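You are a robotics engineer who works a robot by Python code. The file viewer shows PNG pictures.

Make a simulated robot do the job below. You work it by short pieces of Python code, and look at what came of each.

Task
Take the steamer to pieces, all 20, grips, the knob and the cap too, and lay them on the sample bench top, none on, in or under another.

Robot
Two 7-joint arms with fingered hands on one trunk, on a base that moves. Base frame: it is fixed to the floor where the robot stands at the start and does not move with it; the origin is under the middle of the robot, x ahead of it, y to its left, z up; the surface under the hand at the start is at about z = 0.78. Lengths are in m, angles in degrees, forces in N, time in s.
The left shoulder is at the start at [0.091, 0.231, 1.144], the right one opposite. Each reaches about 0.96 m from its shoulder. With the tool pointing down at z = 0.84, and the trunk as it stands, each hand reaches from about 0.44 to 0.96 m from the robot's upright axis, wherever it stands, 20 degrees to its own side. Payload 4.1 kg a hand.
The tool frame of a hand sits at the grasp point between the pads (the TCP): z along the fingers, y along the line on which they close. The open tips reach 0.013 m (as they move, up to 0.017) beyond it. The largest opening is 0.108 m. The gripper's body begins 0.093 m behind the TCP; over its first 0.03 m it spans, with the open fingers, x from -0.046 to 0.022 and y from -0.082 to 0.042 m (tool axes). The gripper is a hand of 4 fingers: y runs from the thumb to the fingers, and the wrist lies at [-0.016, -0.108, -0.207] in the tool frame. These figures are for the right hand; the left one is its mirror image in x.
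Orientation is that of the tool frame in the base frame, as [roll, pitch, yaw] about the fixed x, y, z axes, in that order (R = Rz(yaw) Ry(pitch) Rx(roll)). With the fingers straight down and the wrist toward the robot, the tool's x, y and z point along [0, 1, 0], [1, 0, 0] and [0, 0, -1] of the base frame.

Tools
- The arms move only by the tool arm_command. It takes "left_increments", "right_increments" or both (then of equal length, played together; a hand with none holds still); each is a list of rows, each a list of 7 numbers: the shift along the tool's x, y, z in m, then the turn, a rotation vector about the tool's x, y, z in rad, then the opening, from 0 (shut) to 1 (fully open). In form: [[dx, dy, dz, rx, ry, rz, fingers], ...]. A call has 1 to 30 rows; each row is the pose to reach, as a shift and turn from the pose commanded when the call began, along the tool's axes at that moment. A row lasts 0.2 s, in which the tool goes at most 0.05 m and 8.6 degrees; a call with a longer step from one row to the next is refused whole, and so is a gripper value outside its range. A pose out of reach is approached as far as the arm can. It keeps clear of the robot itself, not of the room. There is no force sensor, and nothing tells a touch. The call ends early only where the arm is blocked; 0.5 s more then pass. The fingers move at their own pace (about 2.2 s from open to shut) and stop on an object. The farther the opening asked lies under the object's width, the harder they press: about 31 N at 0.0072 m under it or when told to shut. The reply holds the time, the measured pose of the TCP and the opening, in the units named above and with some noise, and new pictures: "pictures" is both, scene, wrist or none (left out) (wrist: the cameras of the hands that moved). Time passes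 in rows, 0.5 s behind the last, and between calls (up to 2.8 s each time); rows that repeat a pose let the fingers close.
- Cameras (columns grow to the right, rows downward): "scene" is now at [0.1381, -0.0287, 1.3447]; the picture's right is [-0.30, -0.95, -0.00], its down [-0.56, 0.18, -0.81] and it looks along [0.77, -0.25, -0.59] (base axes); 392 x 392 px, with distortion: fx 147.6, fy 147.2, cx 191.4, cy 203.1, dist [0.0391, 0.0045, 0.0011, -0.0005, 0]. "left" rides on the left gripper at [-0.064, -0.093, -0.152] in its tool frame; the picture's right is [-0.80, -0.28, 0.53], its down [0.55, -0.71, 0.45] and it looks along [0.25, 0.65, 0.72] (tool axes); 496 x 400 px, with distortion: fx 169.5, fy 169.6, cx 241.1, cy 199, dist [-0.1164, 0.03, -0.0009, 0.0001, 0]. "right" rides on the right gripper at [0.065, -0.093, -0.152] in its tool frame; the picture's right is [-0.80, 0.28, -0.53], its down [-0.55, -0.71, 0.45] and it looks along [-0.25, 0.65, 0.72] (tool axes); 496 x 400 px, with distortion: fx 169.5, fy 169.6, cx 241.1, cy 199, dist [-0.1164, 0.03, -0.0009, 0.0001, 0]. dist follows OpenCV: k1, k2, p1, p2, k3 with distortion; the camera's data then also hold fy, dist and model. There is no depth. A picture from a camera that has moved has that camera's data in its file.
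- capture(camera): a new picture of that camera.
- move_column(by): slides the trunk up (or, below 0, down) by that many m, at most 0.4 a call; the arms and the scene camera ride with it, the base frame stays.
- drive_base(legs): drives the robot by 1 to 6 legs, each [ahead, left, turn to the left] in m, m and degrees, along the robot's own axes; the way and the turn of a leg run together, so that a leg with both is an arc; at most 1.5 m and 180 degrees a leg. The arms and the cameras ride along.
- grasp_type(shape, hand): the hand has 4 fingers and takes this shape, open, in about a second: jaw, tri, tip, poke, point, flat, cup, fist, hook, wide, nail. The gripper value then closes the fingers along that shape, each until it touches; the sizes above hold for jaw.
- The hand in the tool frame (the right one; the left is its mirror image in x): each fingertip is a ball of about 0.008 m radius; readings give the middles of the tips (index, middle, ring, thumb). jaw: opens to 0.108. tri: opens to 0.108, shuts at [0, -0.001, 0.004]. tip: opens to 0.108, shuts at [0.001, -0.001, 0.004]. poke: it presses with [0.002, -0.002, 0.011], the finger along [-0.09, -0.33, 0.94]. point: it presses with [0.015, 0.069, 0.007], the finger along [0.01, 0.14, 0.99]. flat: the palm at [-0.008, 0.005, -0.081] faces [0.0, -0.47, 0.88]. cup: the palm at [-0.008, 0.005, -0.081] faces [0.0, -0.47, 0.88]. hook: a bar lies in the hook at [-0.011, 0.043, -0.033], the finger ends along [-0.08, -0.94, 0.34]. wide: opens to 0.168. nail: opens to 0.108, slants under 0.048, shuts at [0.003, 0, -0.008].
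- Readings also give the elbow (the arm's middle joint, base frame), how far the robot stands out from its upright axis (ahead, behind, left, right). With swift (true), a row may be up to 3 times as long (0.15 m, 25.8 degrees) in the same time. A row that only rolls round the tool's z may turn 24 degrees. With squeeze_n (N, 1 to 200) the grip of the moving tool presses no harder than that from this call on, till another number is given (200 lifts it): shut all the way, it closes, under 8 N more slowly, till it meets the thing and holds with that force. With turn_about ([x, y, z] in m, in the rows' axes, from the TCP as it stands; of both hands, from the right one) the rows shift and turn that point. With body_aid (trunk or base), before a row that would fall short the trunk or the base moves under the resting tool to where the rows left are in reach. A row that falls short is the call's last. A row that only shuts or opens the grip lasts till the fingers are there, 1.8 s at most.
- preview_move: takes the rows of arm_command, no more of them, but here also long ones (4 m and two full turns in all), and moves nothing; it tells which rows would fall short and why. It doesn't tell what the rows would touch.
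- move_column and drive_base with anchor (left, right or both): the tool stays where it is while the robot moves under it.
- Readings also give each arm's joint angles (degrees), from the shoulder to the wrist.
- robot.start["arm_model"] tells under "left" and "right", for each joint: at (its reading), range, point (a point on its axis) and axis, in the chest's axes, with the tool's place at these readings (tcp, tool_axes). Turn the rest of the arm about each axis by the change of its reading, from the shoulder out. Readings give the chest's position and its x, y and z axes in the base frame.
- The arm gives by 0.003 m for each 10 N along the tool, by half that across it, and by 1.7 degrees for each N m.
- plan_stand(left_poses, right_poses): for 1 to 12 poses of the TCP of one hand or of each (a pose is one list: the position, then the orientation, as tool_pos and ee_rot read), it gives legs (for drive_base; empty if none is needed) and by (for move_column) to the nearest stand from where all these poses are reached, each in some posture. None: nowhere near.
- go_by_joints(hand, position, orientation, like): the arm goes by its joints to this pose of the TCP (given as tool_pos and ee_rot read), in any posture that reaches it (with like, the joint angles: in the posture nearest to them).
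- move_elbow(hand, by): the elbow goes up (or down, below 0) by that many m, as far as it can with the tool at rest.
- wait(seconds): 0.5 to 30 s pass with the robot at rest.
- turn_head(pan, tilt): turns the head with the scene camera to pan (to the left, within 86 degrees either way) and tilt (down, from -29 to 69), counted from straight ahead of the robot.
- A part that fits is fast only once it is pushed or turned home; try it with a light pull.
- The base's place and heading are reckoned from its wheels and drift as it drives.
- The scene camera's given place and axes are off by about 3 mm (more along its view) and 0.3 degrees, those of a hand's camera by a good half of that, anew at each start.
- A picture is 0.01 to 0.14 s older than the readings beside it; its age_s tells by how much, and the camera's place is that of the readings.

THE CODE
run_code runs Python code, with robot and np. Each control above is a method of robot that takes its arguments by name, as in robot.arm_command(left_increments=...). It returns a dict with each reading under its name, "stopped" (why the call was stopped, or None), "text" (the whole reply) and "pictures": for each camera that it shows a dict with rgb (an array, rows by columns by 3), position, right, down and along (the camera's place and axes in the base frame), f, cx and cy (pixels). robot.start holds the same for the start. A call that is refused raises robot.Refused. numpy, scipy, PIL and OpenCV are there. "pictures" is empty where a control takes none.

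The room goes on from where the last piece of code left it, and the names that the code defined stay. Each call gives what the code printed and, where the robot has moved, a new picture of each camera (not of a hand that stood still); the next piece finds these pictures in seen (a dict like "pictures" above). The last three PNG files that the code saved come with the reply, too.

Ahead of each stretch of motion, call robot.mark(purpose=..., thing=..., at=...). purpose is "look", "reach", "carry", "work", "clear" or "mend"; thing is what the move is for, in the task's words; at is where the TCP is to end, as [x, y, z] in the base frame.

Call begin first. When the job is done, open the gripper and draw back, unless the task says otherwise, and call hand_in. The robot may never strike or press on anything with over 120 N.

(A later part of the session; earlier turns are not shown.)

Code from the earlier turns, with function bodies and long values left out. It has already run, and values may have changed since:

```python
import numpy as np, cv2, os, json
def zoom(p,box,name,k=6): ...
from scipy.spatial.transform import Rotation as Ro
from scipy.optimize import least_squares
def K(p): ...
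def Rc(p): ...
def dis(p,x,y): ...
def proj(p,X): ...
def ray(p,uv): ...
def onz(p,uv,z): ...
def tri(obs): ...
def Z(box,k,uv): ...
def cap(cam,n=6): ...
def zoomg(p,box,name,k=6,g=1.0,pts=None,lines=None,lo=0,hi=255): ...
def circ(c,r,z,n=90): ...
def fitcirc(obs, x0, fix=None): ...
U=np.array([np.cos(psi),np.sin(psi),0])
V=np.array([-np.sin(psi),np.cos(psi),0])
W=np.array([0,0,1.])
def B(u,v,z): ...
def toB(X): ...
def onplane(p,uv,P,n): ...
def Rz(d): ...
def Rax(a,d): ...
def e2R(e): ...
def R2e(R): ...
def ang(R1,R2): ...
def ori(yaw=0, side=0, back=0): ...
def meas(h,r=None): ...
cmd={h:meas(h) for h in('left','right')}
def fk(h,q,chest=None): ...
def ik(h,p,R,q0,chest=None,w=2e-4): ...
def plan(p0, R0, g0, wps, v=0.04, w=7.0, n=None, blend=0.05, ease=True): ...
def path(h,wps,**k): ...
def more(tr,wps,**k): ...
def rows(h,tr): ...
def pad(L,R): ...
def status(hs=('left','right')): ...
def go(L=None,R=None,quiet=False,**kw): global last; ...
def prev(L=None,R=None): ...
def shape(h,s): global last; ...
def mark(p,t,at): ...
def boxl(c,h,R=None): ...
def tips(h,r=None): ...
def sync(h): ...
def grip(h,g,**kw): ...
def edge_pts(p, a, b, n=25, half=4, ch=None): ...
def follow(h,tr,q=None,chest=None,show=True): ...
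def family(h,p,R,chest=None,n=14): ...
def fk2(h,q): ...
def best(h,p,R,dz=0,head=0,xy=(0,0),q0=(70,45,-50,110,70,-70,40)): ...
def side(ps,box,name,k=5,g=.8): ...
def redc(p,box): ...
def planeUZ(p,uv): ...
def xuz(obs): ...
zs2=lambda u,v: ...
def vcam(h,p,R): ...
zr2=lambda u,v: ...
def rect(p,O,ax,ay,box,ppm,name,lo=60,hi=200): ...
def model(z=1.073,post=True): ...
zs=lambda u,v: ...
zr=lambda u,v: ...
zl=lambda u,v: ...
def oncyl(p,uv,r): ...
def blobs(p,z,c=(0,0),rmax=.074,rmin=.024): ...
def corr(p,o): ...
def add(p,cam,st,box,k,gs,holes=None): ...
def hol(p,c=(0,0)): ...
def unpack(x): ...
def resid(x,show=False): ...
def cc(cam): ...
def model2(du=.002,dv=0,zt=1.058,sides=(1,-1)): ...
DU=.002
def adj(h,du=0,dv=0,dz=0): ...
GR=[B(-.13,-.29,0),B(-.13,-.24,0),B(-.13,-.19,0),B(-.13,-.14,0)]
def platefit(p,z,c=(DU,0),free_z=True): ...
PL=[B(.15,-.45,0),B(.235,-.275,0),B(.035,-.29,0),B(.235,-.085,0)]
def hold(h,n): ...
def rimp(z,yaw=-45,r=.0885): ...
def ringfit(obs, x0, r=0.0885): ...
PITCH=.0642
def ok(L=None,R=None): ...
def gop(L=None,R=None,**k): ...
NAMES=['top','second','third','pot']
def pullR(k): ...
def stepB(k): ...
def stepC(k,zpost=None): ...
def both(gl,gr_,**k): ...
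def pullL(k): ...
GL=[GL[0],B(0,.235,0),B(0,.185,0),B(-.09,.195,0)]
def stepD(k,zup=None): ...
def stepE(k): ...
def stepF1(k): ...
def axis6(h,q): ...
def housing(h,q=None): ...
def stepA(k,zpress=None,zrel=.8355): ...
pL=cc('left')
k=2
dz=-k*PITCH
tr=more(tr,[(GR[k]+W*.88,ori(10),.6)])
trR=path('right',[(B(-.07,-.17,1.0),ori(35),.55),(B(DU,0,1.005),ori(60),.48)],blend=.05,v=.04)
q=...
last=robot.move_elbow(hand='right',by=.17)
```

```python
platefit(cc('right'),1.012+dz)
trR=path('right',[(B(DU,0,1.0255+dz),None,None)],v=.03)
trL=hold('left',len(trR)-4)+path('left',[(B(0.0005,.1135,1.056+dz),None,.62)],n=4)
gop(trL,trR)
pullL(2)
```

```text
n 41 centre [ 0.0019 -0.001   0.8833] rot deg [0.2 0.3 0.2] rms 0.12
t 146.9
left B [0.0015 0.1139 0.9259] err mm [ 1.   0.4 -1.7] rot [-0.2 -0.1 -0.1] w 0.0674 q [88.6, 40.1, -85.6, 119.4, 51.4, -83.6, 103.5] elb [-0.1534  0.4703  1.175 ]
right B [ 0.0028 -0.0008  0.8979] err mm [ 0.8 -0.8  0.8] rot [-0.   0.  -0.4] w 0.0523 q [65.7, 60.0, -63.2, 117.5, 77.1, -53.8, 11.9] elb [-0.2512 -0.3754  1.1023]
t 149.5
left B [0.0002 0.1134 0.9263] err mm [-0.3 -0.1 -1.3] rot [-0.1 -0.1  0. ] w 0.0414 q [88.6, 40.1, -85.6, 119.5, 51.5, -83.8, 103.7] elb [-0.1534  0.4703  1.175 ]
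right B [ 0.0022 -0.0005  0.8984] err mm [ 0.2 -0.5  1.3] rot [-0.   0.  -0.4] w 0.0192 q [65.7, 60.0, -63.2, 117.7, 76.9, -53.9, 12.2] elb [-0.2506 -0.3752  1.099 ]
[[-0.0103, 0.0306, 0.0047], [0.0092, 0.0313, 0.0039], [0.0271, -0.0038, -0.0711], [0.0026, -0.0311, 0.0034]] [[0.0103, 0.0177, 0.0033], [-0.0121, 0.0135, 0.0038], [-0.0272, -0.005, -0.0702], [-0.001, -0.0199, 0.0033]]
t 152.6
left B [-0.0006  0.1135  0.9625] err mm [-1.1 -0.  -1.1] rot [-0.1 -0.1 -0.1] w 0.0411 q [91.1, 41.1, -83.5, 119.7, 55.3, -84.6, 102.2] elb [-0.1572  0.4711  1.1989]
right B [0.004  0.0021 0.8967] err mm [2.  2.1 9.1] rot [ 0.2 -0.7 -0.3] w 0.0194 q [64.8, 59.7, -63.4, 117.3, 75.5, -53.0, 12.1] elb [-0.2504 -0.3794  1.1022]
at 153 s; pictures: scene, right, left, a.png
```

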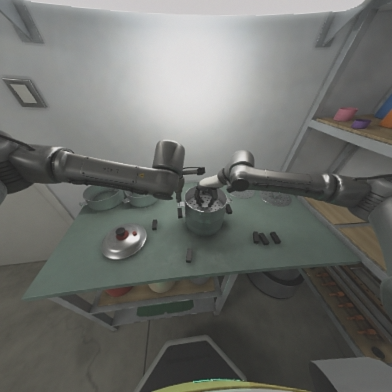

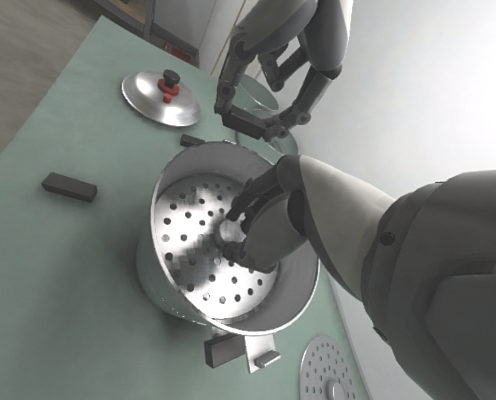

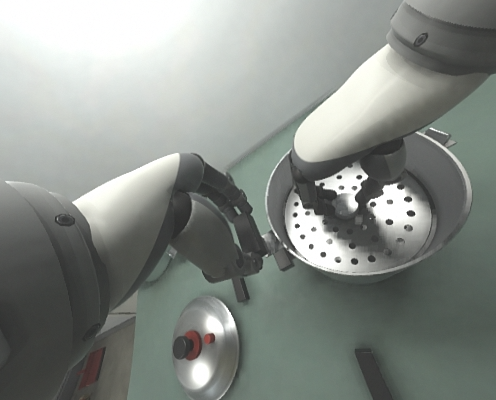

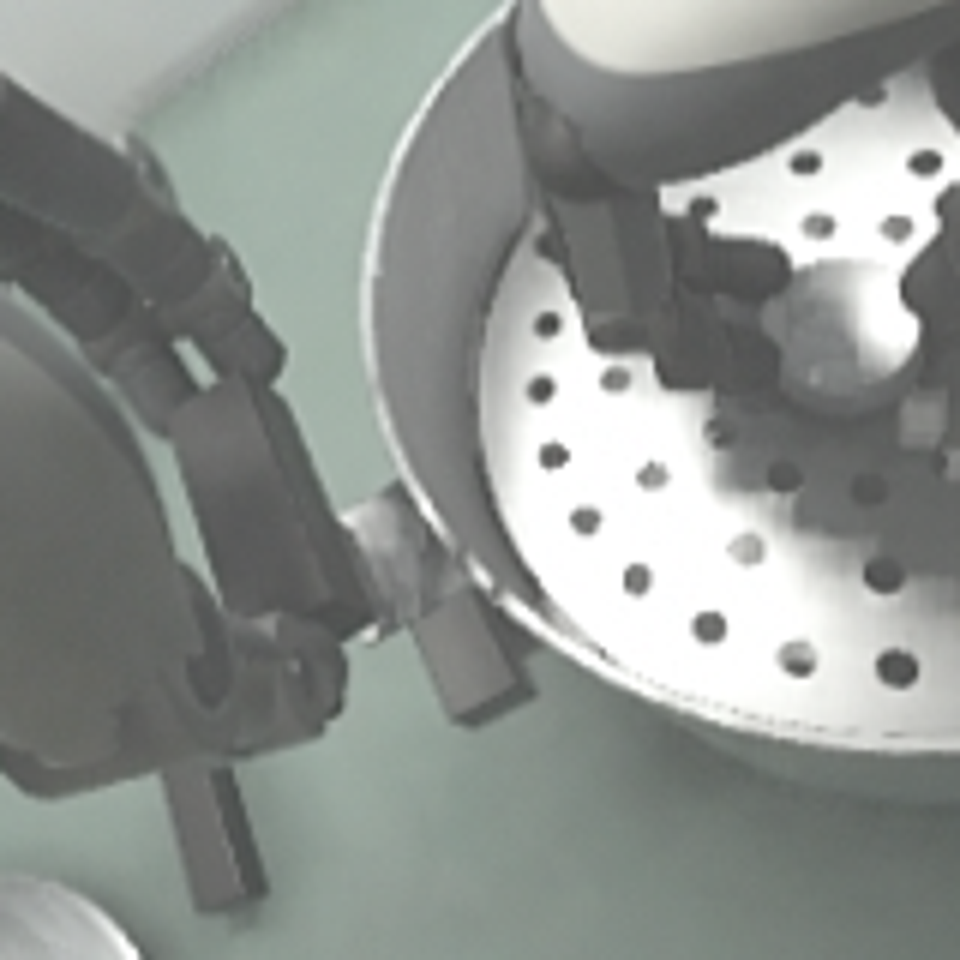

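```python
def stepD(k,zup=None):
    dz=-k*PITCH
    mark('carry','the %s plate and the %s left grip'%(NAMES[k],NAMES[k]),GL[k]+W*.795)
    u,v,_=toB(cmd['right'][0])
    trR=path('right',[(B(u,v,1.115+dz if zup is None else zup),None,None)],v=.016)
    trL=path('left',[(GL[k]+W*(1.09+dz),None,None),(GL[k]+W*.805,None,None)],blend=.035,v=.035)
    trL=more(trL,[(GL[k]+W*.7945,None,None)],n=2)
    gop(trL,trR,squeeze_n=18); print(last['right_fingertips'])
stepD(2)
zoomg(cc('scene'),(80,130,280,280),'a.png',5,.8)
print(housing('left'))
```

```text
t 155.3
left B [0.0005 0.1851 0.7955] err mm [0.5 0.1 1. ] rot [-0.2 -0.1 -0.1] w 0.0447 q [73.9, 44.6, -93.8, 118.3, 32.6, -75.3, 104.3] elb [-0.1801  0.5277  1.0886]
right B [0.0027 0.0023 0.9859] err mm [ 0.7  2.3 -0.7] rot [ 0.1 -0.1 -0.2] w 0.0 q [74.2, 62.7, -60.3, 117.7, 87.1, -58.6, 12.0] elb [-0.2469 -0.3765  1.154 ]
[[0.009, 0.0046, 0.0039], [-0.0082, 0.0011, 0.0018], [-0.0269, -0.0077, -0.0636], [0.0022, -0.0043, 0.002]]
(array([-0.187,  0.228,  0.946]), 0.912)
at 155 s; pictures: scene, right, left, a.png
```

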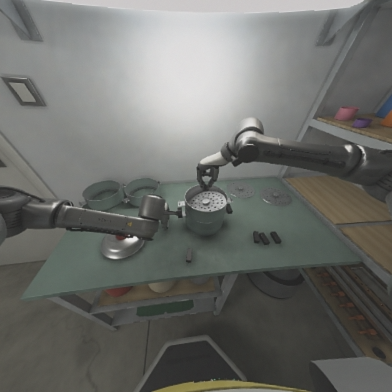

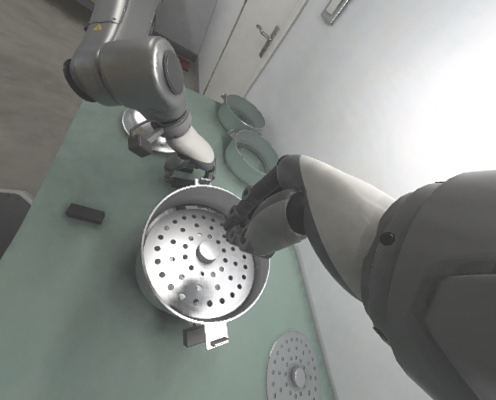

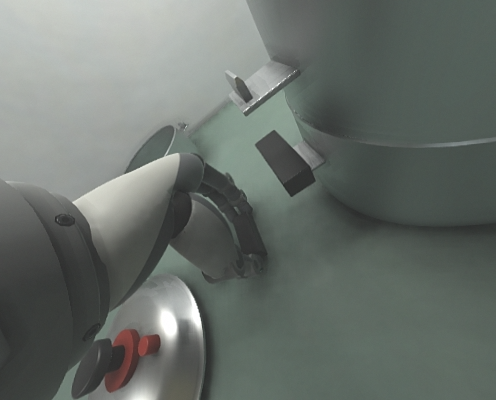

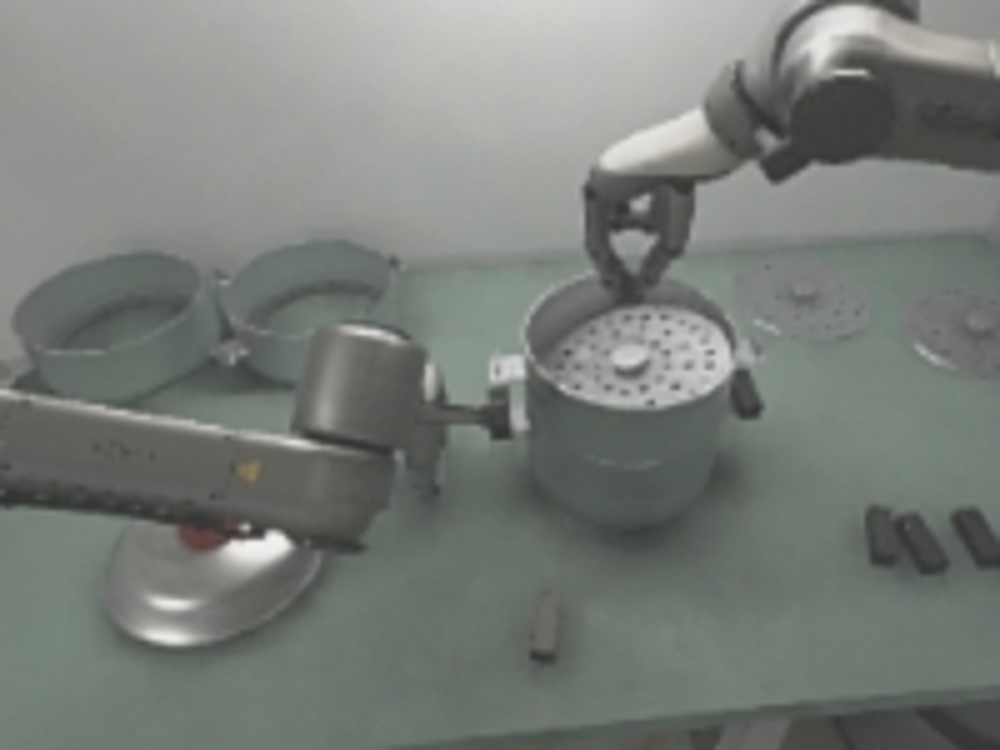

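```python
pR,pS,pL=cc('right'),cc('scene'),cc('left')
zoomg(pR,(130,175,280,355),'a.png',6,.9,lines=model2(zt=1.058-2*PITCH,sides=()))
zoomg(pS,(175,170,290,260),'b.png',10,.8,lines=model2(zt=1.058-2*PITCH,sides=()))
def blobs_all(p,box):
    g=p['rgb'].astype(np.float32).mean(2); bg=cv2.morphologyEx(g,cv2.MORPH_CLOSE,np.ones((9,9),np.uint8)); d=(bg-g)/(bg+1)
    n,lab,st,ce=cv2.connectedComponentsWithStats((d>.25).astype(np.uint8))
    return np.array([ce[i] for i in range(1,n) if 3<=st[i,4]<=60 and max(st[i,2],st[i,3])<=9 and st[i,4]>.55*st[i,2]*st[i,3] and box[0]<ce[i][0]<box[2] and box[1]<ce[i][1]<box[3]])
HOLES=np.array([r*(U*np.cos(np.radians(a))+V*np.sin(np.radians(a))) for r,st in((.0321,30),(.05,30),(.0681,15)) for a in range(0,360,st)])
def plate_icp(p,uv,x0s):
    bestr=None
    for x0 in x0s:
        def f(x):
            q=proj(p,B(*x[:3])+HOLES@(Ro.from_rotvec(x[3]*U+x[4]*V).as_matrix()@Rz(np.degrees(x[5]))).T); d=uv[:,None]-q[None]; i=(d**2).sum(2).argmin(1); return d[np.arange(len(uv)),i].ravel()
        r=least_squares(f,x0,loss='cauchy',f_scale=.7,x_scale=[.001]*3+[.02]*3)
        if bestr is None or r.cost<bestr.cost: bestr=r
    x=bestr.x; print('n',len(uv),'centre',x[:3],'rot',np.degrees(x[3:]).round(1),'median',np.median(np.abs(bestr.fun)).round(2)); return x
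uv=blobs_all(pR,(147,212,256,316))
x=plate_icp(pR,uv,[[.002,0,z,np.radians(a),np.radians(b),np.radians(c)] for z in(.895,.91) for a in(-10,-20) for b in(-8,0,8) for c in(0,-7,7)])
```

```text
n 42 centre [-0.0014 -0.0065  0.9027] rot [-15.1   2.7   7.8] median 0.09
at 155 s; pictures: a.png, b.png
```

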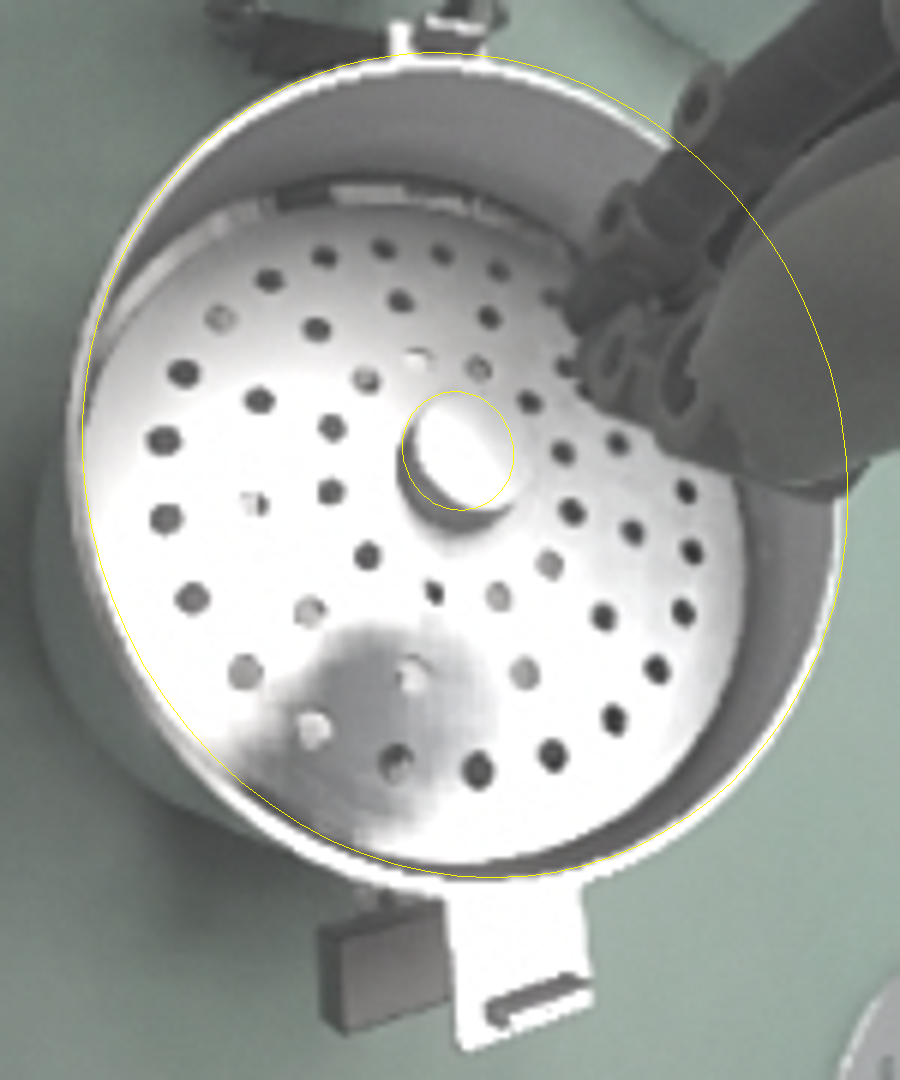

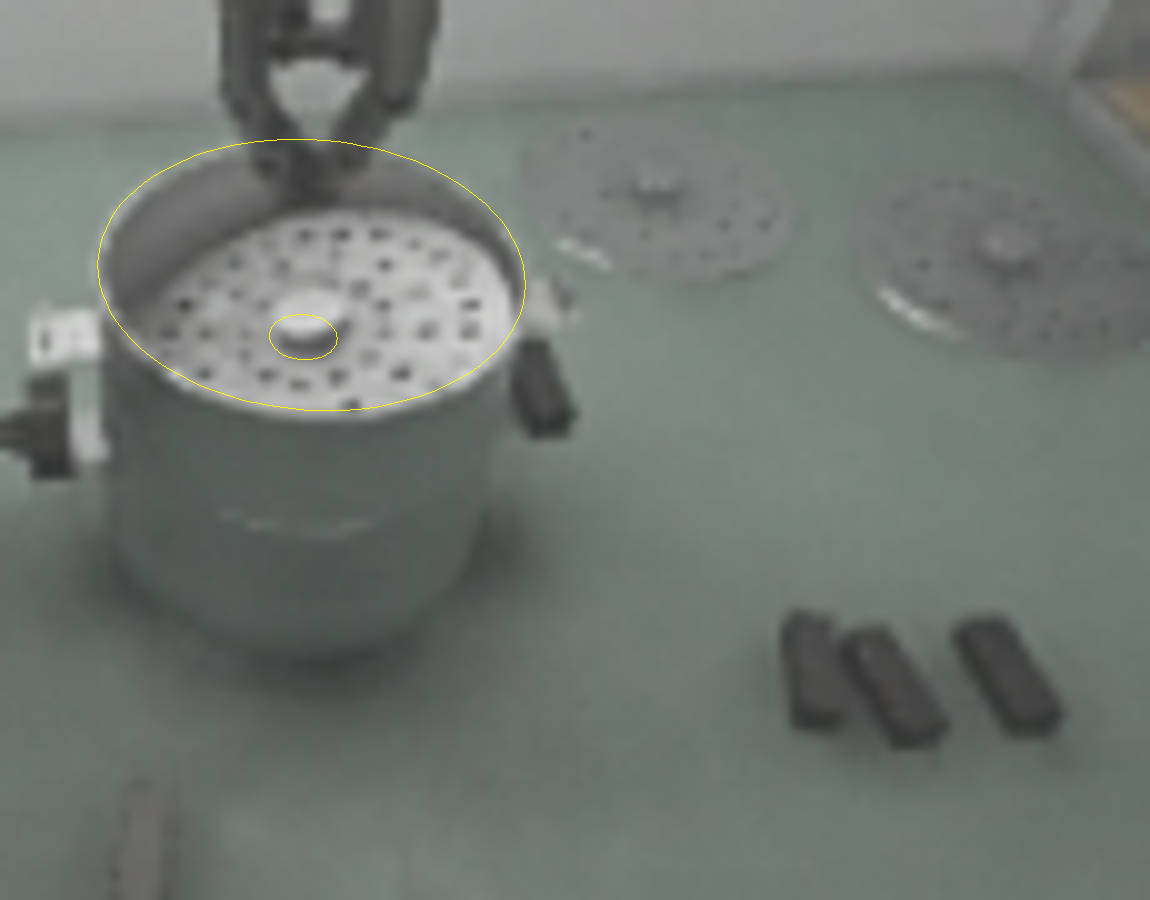

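```python
Rp=Ro.from_rotvec(x[3]*U+x[4]*V).as_matrix(); n=Rp@W; cp=B(*x[:3]); Rg=Rp@ori(60)
adj('right',dv=.001)
tgt=cp+n*.0140+Rg[:,0]*.001
mark('mend','the third plate',tgt)
tr=path('right',[(tgt+n*.05,Rg,.5)],n=5); tr=more(tr,[(tgt+n*.012,None,.48)],v=.02)
gop(R=tr)
pR=cc('right'); x2=plate_icp(pR,blobs_all(pR,(147,170,280,330)),[x])
zoomg(pR,(130,150,300,335),'a.png',6,.9,lines=[cp+n*.014+(circ((0,0),.015,0)@Rp.T)],pts=tips('right'))
print('post in tool frame',meas('right')[1].T@(B(*x2[:3])+n*.014-meas('right')[0]))
```

```text
t 157.6
right B [-0.0006  0.0011  0.9262] err mm [ 0.5  0.4 -1.4] rot [ 0.1 -0.2 -0. ] w 0.0475 q [76.9, 55.6, -68.7, 115.6, 79.5, -68.7, 15.5] elb [-0.2132 -0.3373  1.1468]
n 36 centre [ 0.0003 -0.0048  0.9036] rot [-14.9   2.9   7.7] median 0.23
post in tool frame [-0.0017  0.0011  0.0093]
at 158 s; pictures: scene, right, a.png
```

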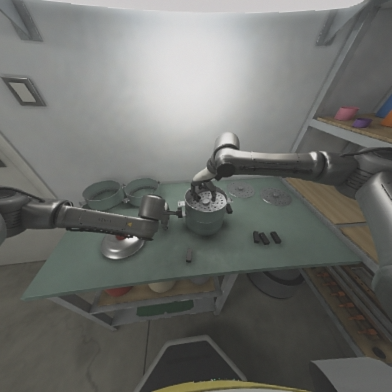

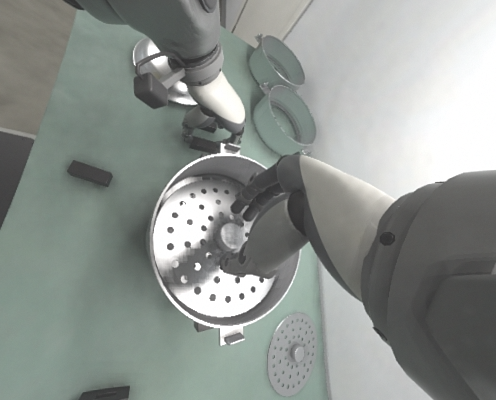

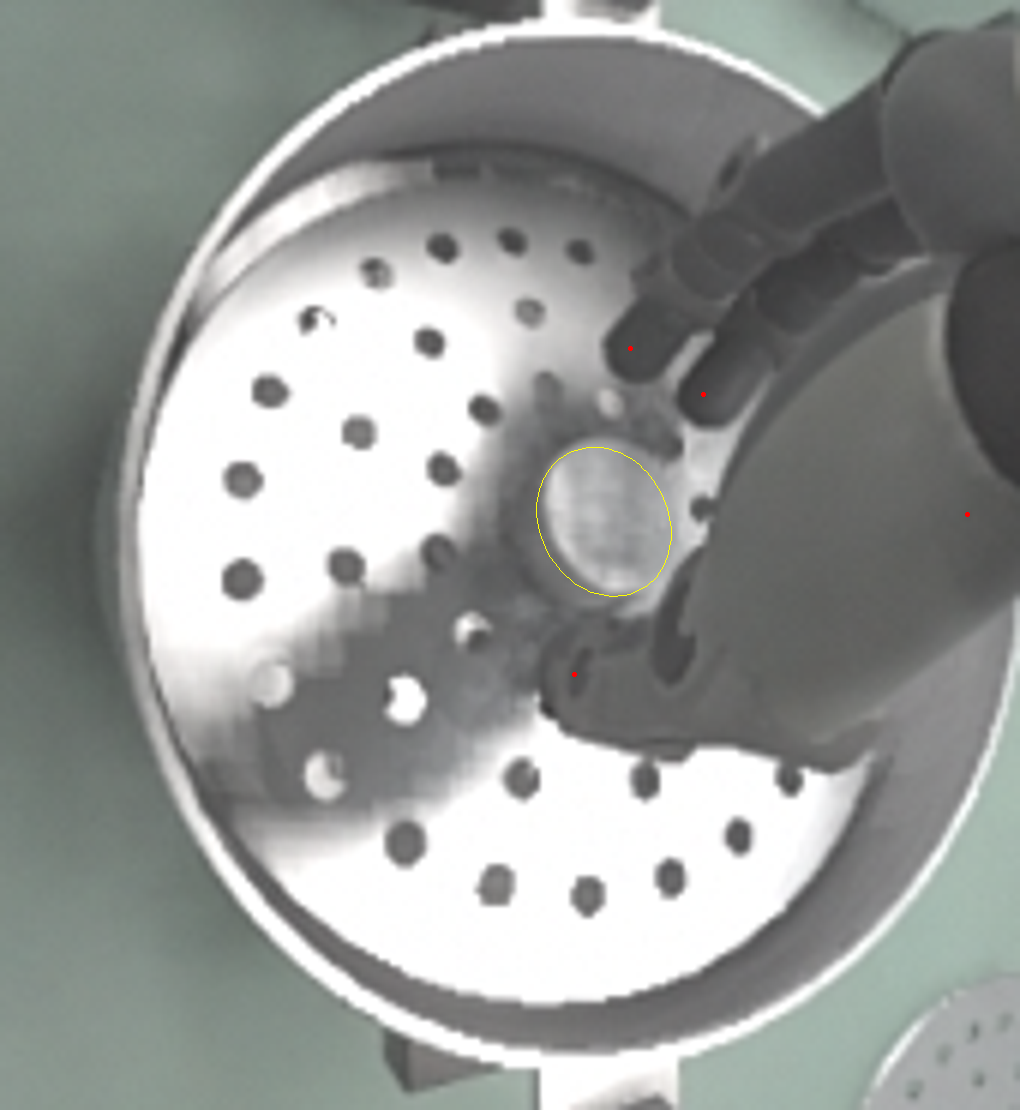

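```python
R_=cmd['right'][1]
go(R=path('right',[(cmd['right'][0]+R_@np.array([-.0005,.001,.0098]),None,.42)],n=2),squeeze_n=22,quiet=True)
grip('right',0); print(last['right_fingertips'])
mark('carry','the third plate',B(.001,-.001,.99))
tr=path('right',[(cmd['right'][0]+W*.012+V*.0015,None,None),(B(.0015,-.001,.945),ori(60),None),(B(.0015,-.001,.99),None,None)],v=.011,w=4,blend=.005)
gop(R=tr); print(last['right_fingertips'])
pR=cc('right'); zoomg(pR,(130,150,300,355),'a.png',5,.9)
zoomg(cc('scene'),(165,150,255,250),'b.png',9,.8)
```

```text
t 159.8
right B [-0.0005  0.0006  0.9175] err mm [ 0.1  1.8 -0.5] rot [ 0.1 -0.2 -0. ] w 0.0251 q [76.0, 55.6, -69.0, 115.6, 78.6, -68.1, 15.3] elb [-0.2151 -0.3395  1.1429]
[[0.0099, 0.0188, 0.0048], [-0.0103, 0.0204, 0.004], [-0.0272, -0.0083, -0.062], [-0.0011, -0.0205, 0.0041]]
t 162.5
right B [-0.0002 -0.      0.988 ] err mm [-1.7  1.  -2. ] rot [-0.4 -0.1  0.1] w 0.0 q [73.7, 62.7, -59.2, 117.9, 87.2, -59.6, 11.6] elb [-0.246  -0.3762  1.1524]
[[0.0093, 0.0049, 0.0037], [-0.0079, -0.0005, 0.0003], [-0.0277, -0.007, -0.0648], [0.0022, -0.0021, 0.0001]]
at 162 s; pictures: scene, right, a.png, b.png
```

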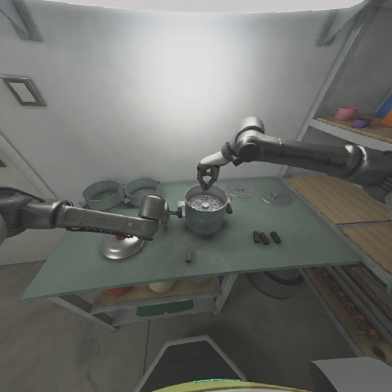

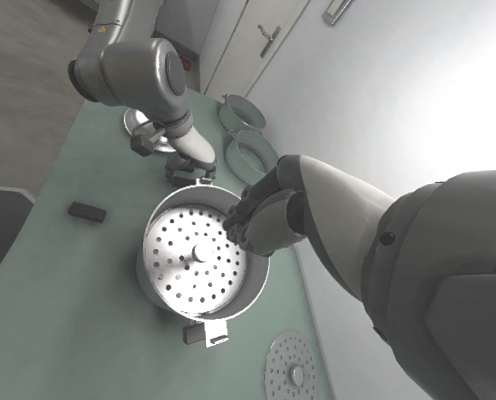

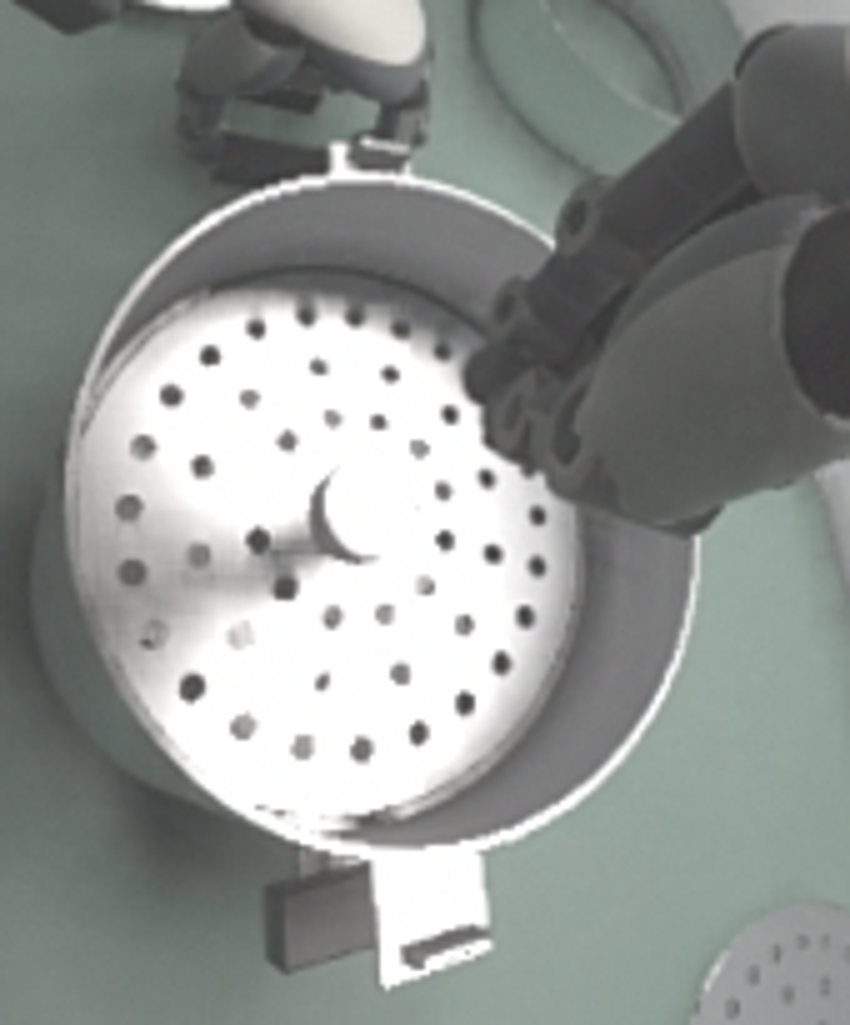

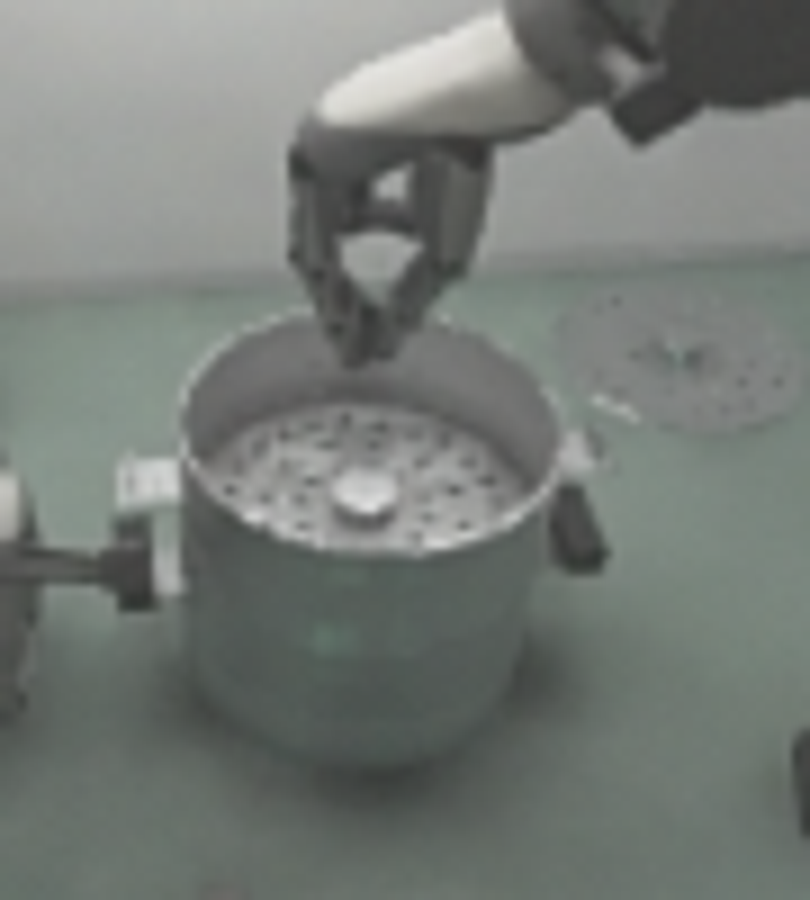

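```python
x=plate_icp(pR,blobs_all(pR,(143,205,250,315)),[[0,0,.883,0,0,np.radians(c)] for c in(-12,-6,0,6,12)])
def rimfit(p,c0,z,r0=.0885,angs=None,bright=True):
    g=cv2.GaussianBlur(p['rgb'].astype(np.float32).mean(2),(0,0),.5); obs=[]
    for a in (np.arange(0,360,6) if angs is None else angs):
        d=U*np.cos(np.radians(a))+V*np.sin(np.radians(a)); rr=np.arange(r0-.006,r0+.006,.0002)
        q=proj(p,B(*c0,z)+rr[:,None]*d).astype(np.float32); v=cv2.remap(g,q[None,:,0],q[None,:,1],cv2.INTER_LINEAR)[0]
        i=v.argmax()
        if v[i]-max(v[0],v[-1])>35:
            m=np.clip(v-(v[i]+max(v[0],v[-1]))/2,0,None); obs.append((p,(q*m[:,None]).sum(0)/m.sum()))
    xx,res=fitcirc(obs,[*B(*c0,0)[:2],r0,z],{3:z}); print(len(obs),'rim centre',toB([xx[0],xx[1],z]),'r',round(xx[2],4),'res',np.abs(res).mean().round(2)); return toB([xx[0],xx[1],z])
c=rimfit(pR,(0,-.001),.9415)
zoomg(pR,(135,180,280,330),'a.png',7,1.4,lines=[circ(B(*x[:3]),r_,x[2]) for r_ in(.083,)]+[circ(B(*c),.0885,.9415),circ(B(*x[:3]),.015,x[2]+.014)])
```

```text
n 46 centre [-0.     -0.0024  0.8834] rot [  0.4   0.6 -17.7] median 0.15
29 rim centre [ 0.0019 -0.0017  0.9415] r 0.0891 res 0.18
at 162 s; pictures: a.png
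```

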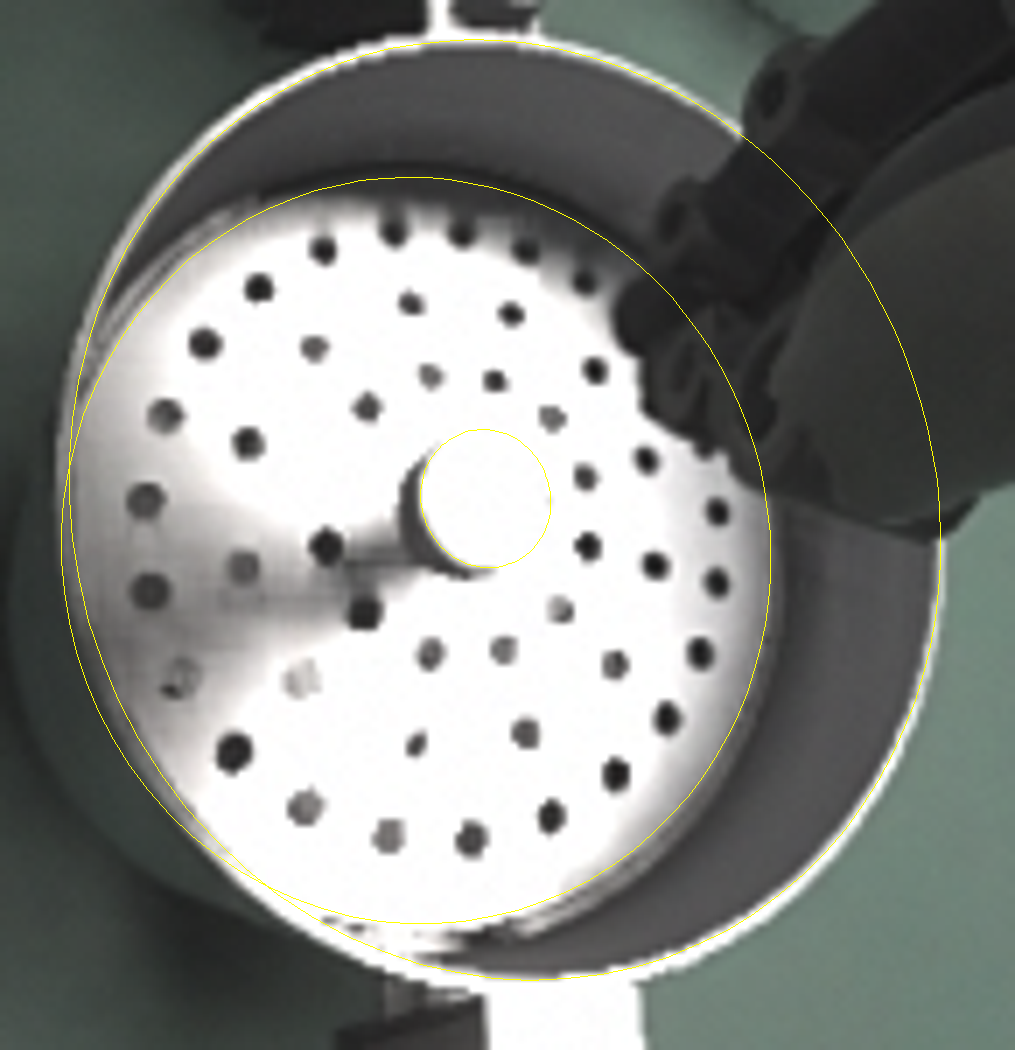

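```python
mark('mend','the third plate',B(0,-.002,.895))
tr=path('right',[(B(.001,-.0025,.93),ori(60),.48)],n=5); tr=more(tr,[(B(.001,-.0025,.8945),None,.44)],v=.015)
go(R=tr,squeeze_n=30)
pR=cc('right'); x=plate_icp(pR,blobs_all(pR,(147,170,280,330)),[x])
print('post in tool frame',meas('right')[1].T@(B(*x[:3])+W*.014-meas('right')[0]))
zoomg(pR,(190,190,280,290),'a.png',9,1.2,lines=[circ(B(*x[:3]),.015,x[2]+.014),circ(B(*x[:3]),.015,x[2])],pts=tips('right'))
```

```text
t 165.5
right B [ 0.002  -0.0027  0.8949] err mm [ 1.  -0.2  0.4] rot [0.1 0.1 0.1] w 0.0454 q [64.8, 60.1, -63.0, 117.4, 77.2, -53.7, 10.9] elb [-0.2503 -0.3806  1.0977]
n 36 centre [ 0.0001 -0.0015  0.883 ] rot [  0.2  -0.2 -17.9] median 0.24
post in tool frame [ 0.0023  0.0001 -0.0021]
at 166 s; pictures: scene, right, a.png
```

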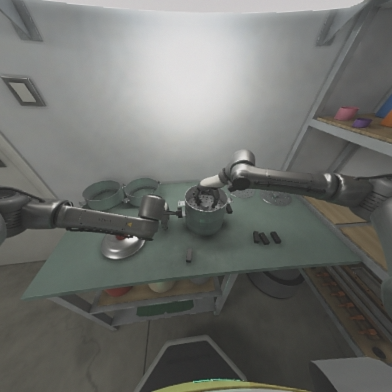

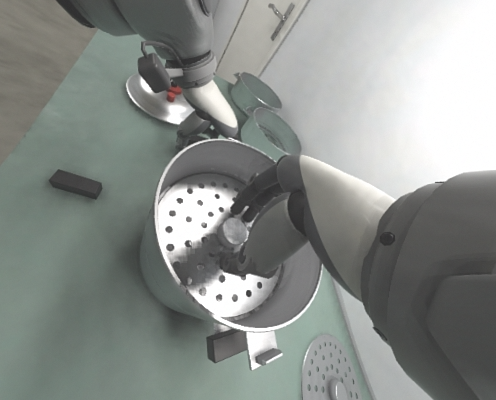

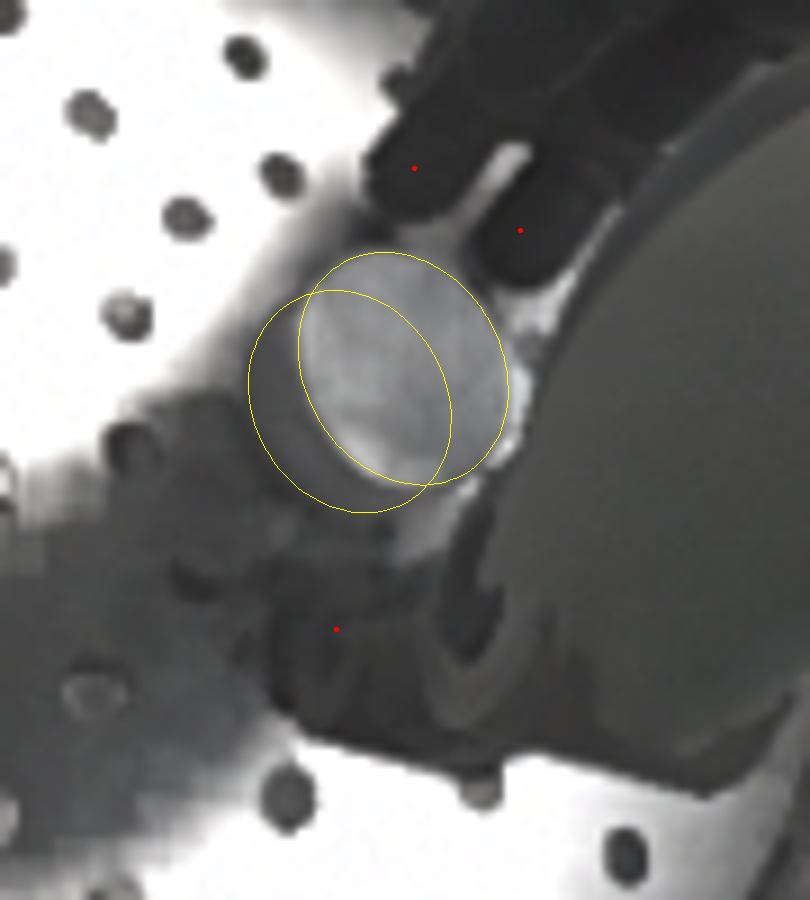

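```python
R_=cmd['right'][1]
go(R=path('right',[(cmd['right'][0]+R_@np.array([.002,0,.0005]),None,.36)],n=1),quiet=True)
grip('right',0); print(last['right_fingertips'])
mark('carry','the third plate',B(.001,-.001,.99))
go(R=path('right',[(cmd['right'][0]+W*.02+U*.001,None,None)],n=3)); print(last['right_fingertips'])
pR=cc('right'); x=plate_icp(pR,blobs_all(pR,(147,170,280,330)),[x+np.array([0,0,.019,0,0,0])])
print('post in tool frame',meas('right')[1].T@(B(*x[:3])+W*.014-meas('right')[0]))
c=rimfit(pR,(0,-.001),.9415)
zoomg(pR,(135,140,320,345),'a.png',5,1.2,lines=[circ(B(*x[:3]),.083,x[2]),circ(B(*c),.0875,x[2])])
```

```text
t 166.9
right B [ 0.0011 -0.0023  0.8943] err mm [ 1.8 -0.8  0.3] rot [0.2 0.1 0.1] w 0.0242 q [64.7, 60.0, -63.0, 117.5, 77.0, -53.6, 11.2] elb [-0.2503 -0.3806  1.0977]
[[0.0105, 0.0227, 0.0051], [-0.0096, 0.0212, 0.0053], [-0.0273, -0.0077, -0.06], [-0.0011, -0.0211, 0.0037]]
t 168.2
right B [ 0.0007 -0.0013  0.9145] err mm [0.4 0.2 0.5] rot [0.1 0.1 0.1] w 0.0211 q [66.8, 60.7, -62.6, 117.8, 79.1, -54.6, 11.4] elb [-0.2486 -0.3777  1.1139]
[[0.0103, 0.0209, 0.0051], [-0.0088, 0.0188, 0.0044], [-0.0273, -0.0064, -0.0699], [-0.001, -0.0191, 0.0025]]
n 28 centre [ 0.0001 -0.0003  0.9039] rot [ -2.2   0.3 -17.5] median 0.16
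post in tool frame [ 0.001   0.0005 -0.0034]
26 rim centre [ 0.0027 -0.0013  0.9415] r 0.0901 res 0.11
at 168 s; pictures: scene, right, a.png
```

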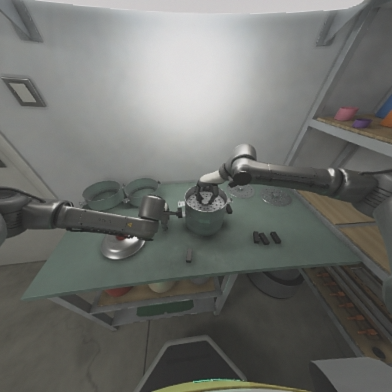

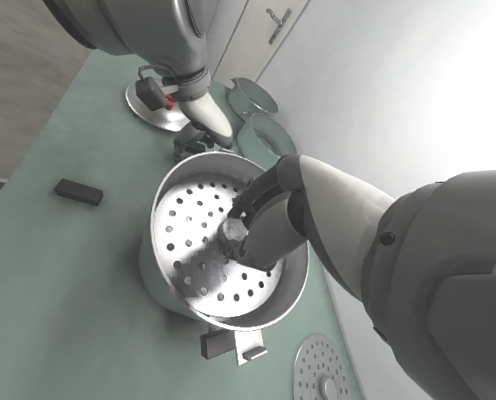

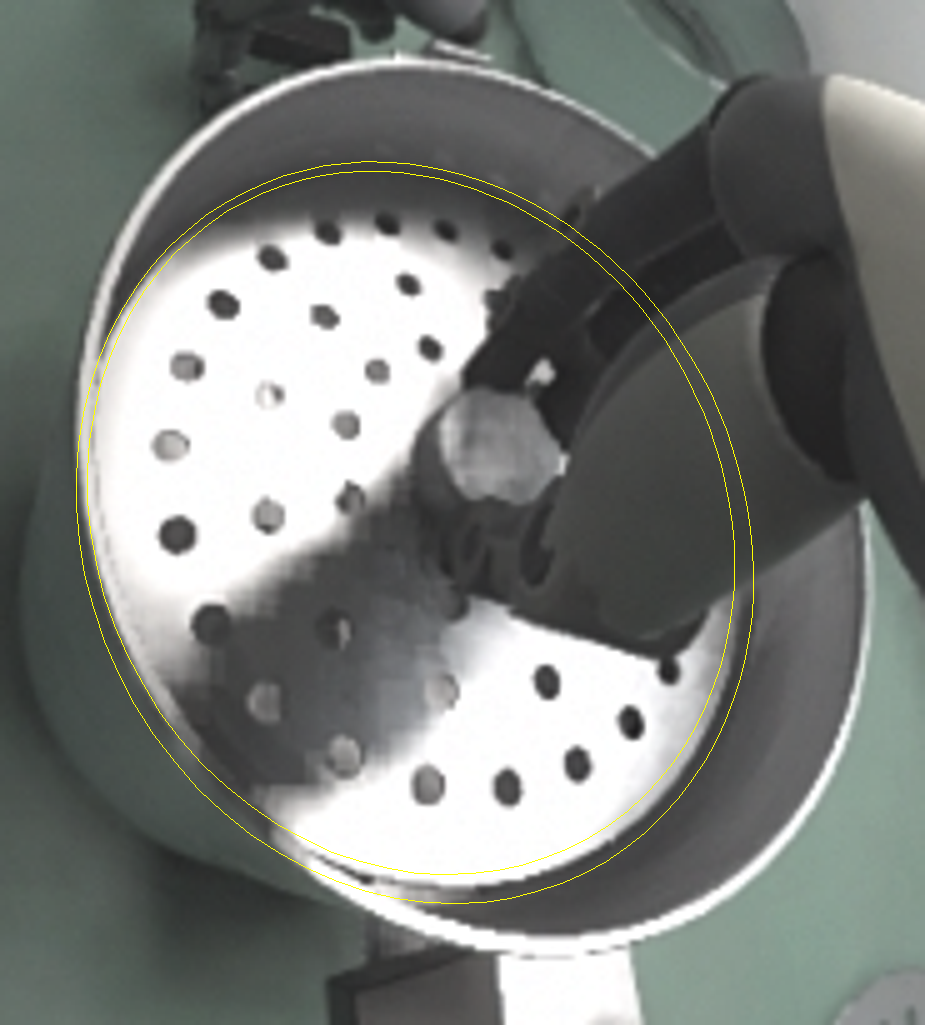

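```python
p=cmd['right'][0]+U*.002-V*.001
go(R=path('right',[(p+W*.008,None,None),(p+W*.072,None,None)],v=.012,blend=.003)); print(last['right_fingertips'])
pR=cc('right'); x=plate_icp(pR,blobs_all(pR,(147,170,280,330)),[x+np.array([0.002,-.001,.072,0,0,0])])
print('post in tool frame',meas('right')[1].T@(B(*x[:3])+W*.014-meas('right')[0]))
zoomg(cc('scene'),(165,150,255,250),'b.png',9,.8)
```

```text
t 170.3
right B [ 0.0025 -0.0031  0.9853] err mm [ 0.2 -0.6 -0.7] rot [0.1 0.1 0.1] w 0.021 q [72.7, 62.6, -58.5, 117.4, 87.4, -59.7, 10.7] elb [-0.2469 -0.3771  1.1485]
[[0.0103, 0.0209, 0.0051], [-0.0088, 0.0188, 0.0044], [-0.0268, -0.0044, -0.0709], [-0.0012, -0.0174, 0.0035]]
n 42 centre [ 0.0007 -0.002   0.9745] rot [ -2.2   0.  -17.8] median 0.63
post in tool frame [ 0.0021  0.     -0.0032]
at 170 s; pictures: scene, right, b.png
```

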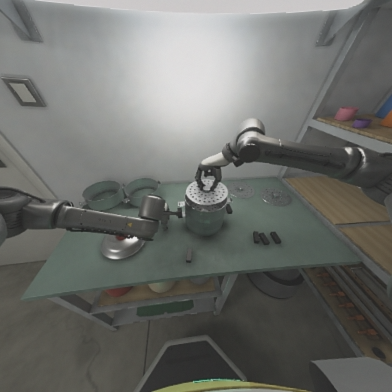

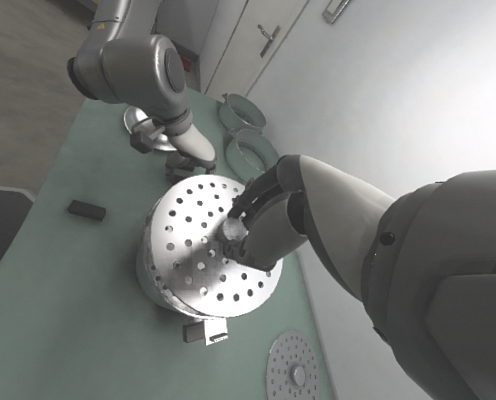

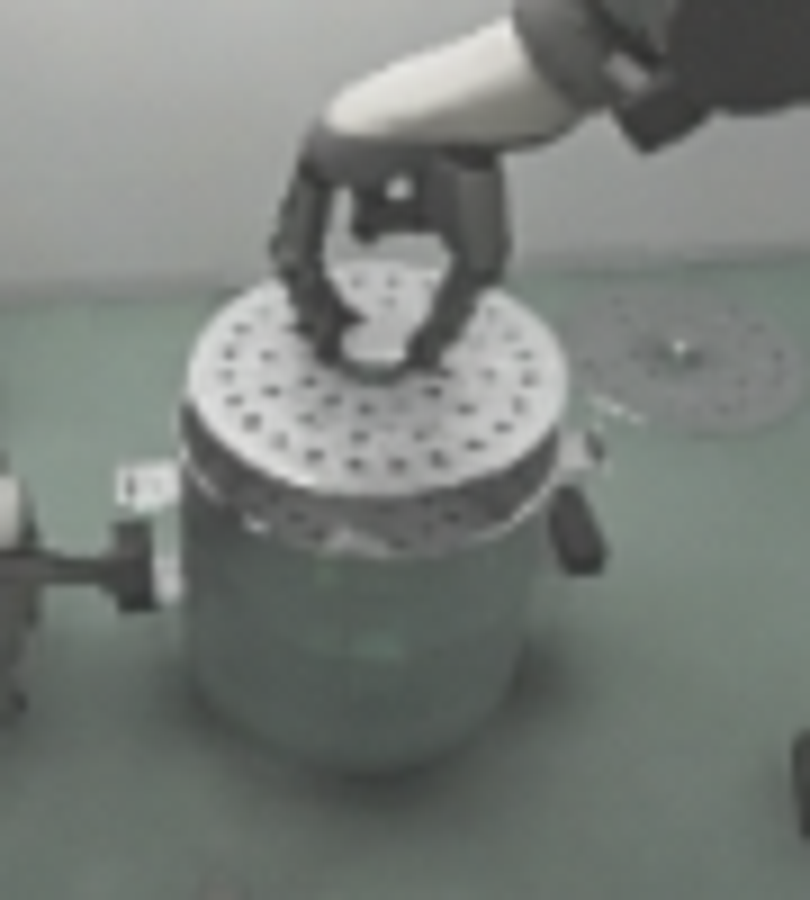

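```python
def rimp(z,yaw=-45,r=.0885): return B(.001,-.002,z)-r*(Rz(yaw)@U)
k=2; dz=-k*PITCH
mark('clear','the third left grip',GL[k]+W*.86)
go(L=path('left',[(GL[k]+W*.7955,None,.62)],n=2),quiet=True)
mark('carry','the third plate',PL[k]+W*.796)
trR=path('right',[(B(.03,-.28,1.115+dz),ori(15),None),(PL[k]+W*.88,ori(5),None),(PL[k]+W*.807,None,None)],blend=.06,v=.036)
trR=more(trR,[(PL[k]+W*.7945,None,None)],n=2)
trL=path('left',[(GL[k]+W*.88,None,.6),(B(-.04,.17,1.115+dz),ori(-25,0,10),.4),(rimp(1.115+dz),ori(-45,0,20),.3),(rimp(1.052+dz),None,None)],blend=.03,v=.035)
gop(trL,trR); print(last['right_fingertips'],housing('left'))
zoomg(cc('left'),(170,110,370,330),'a.png',4.5,.8,lines=model2(du=0,dv=-.002,zt=1.058+dz,sides=())[:1],pts=tips('left'))
zoomg(cc('right'),(60,100,400,400),'b.png',3,.8)
```

```text
t 176.1
left B [-0.0636  0.0619  0.9234] err mm [-2.   1.3 -0.2] rot [-0.1  0.   0.2] w 0.0315 q [75.0, 46.7, -86.9, 129.8, 16.4, -54.3, 80.9] elb [-0.1845  0.5358  1.1059]
right B [ 0.0346 -0.2902  0.7964] err mm [-0.4 -0.2  1.9] rot [ 0.3 -0.2 -0. ] w 0.0214 q [43.9, 77.2, -63.5, 108.3, 46.7, -43.9, 54.0] elb [-0.3742 -0.464   1.0853]
[[0.0116, 0.0203, 0.0042], [-0.009, 0.0173, 0.0026], [-0.0268, -0.0044, -0.0709], [-0.0012, -0.0195, 0.0032]] (array([-0.225,  0.222,  1.001]), 0.977)
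at 176 s; pictures: scene, right, left, a.png, b.png
```

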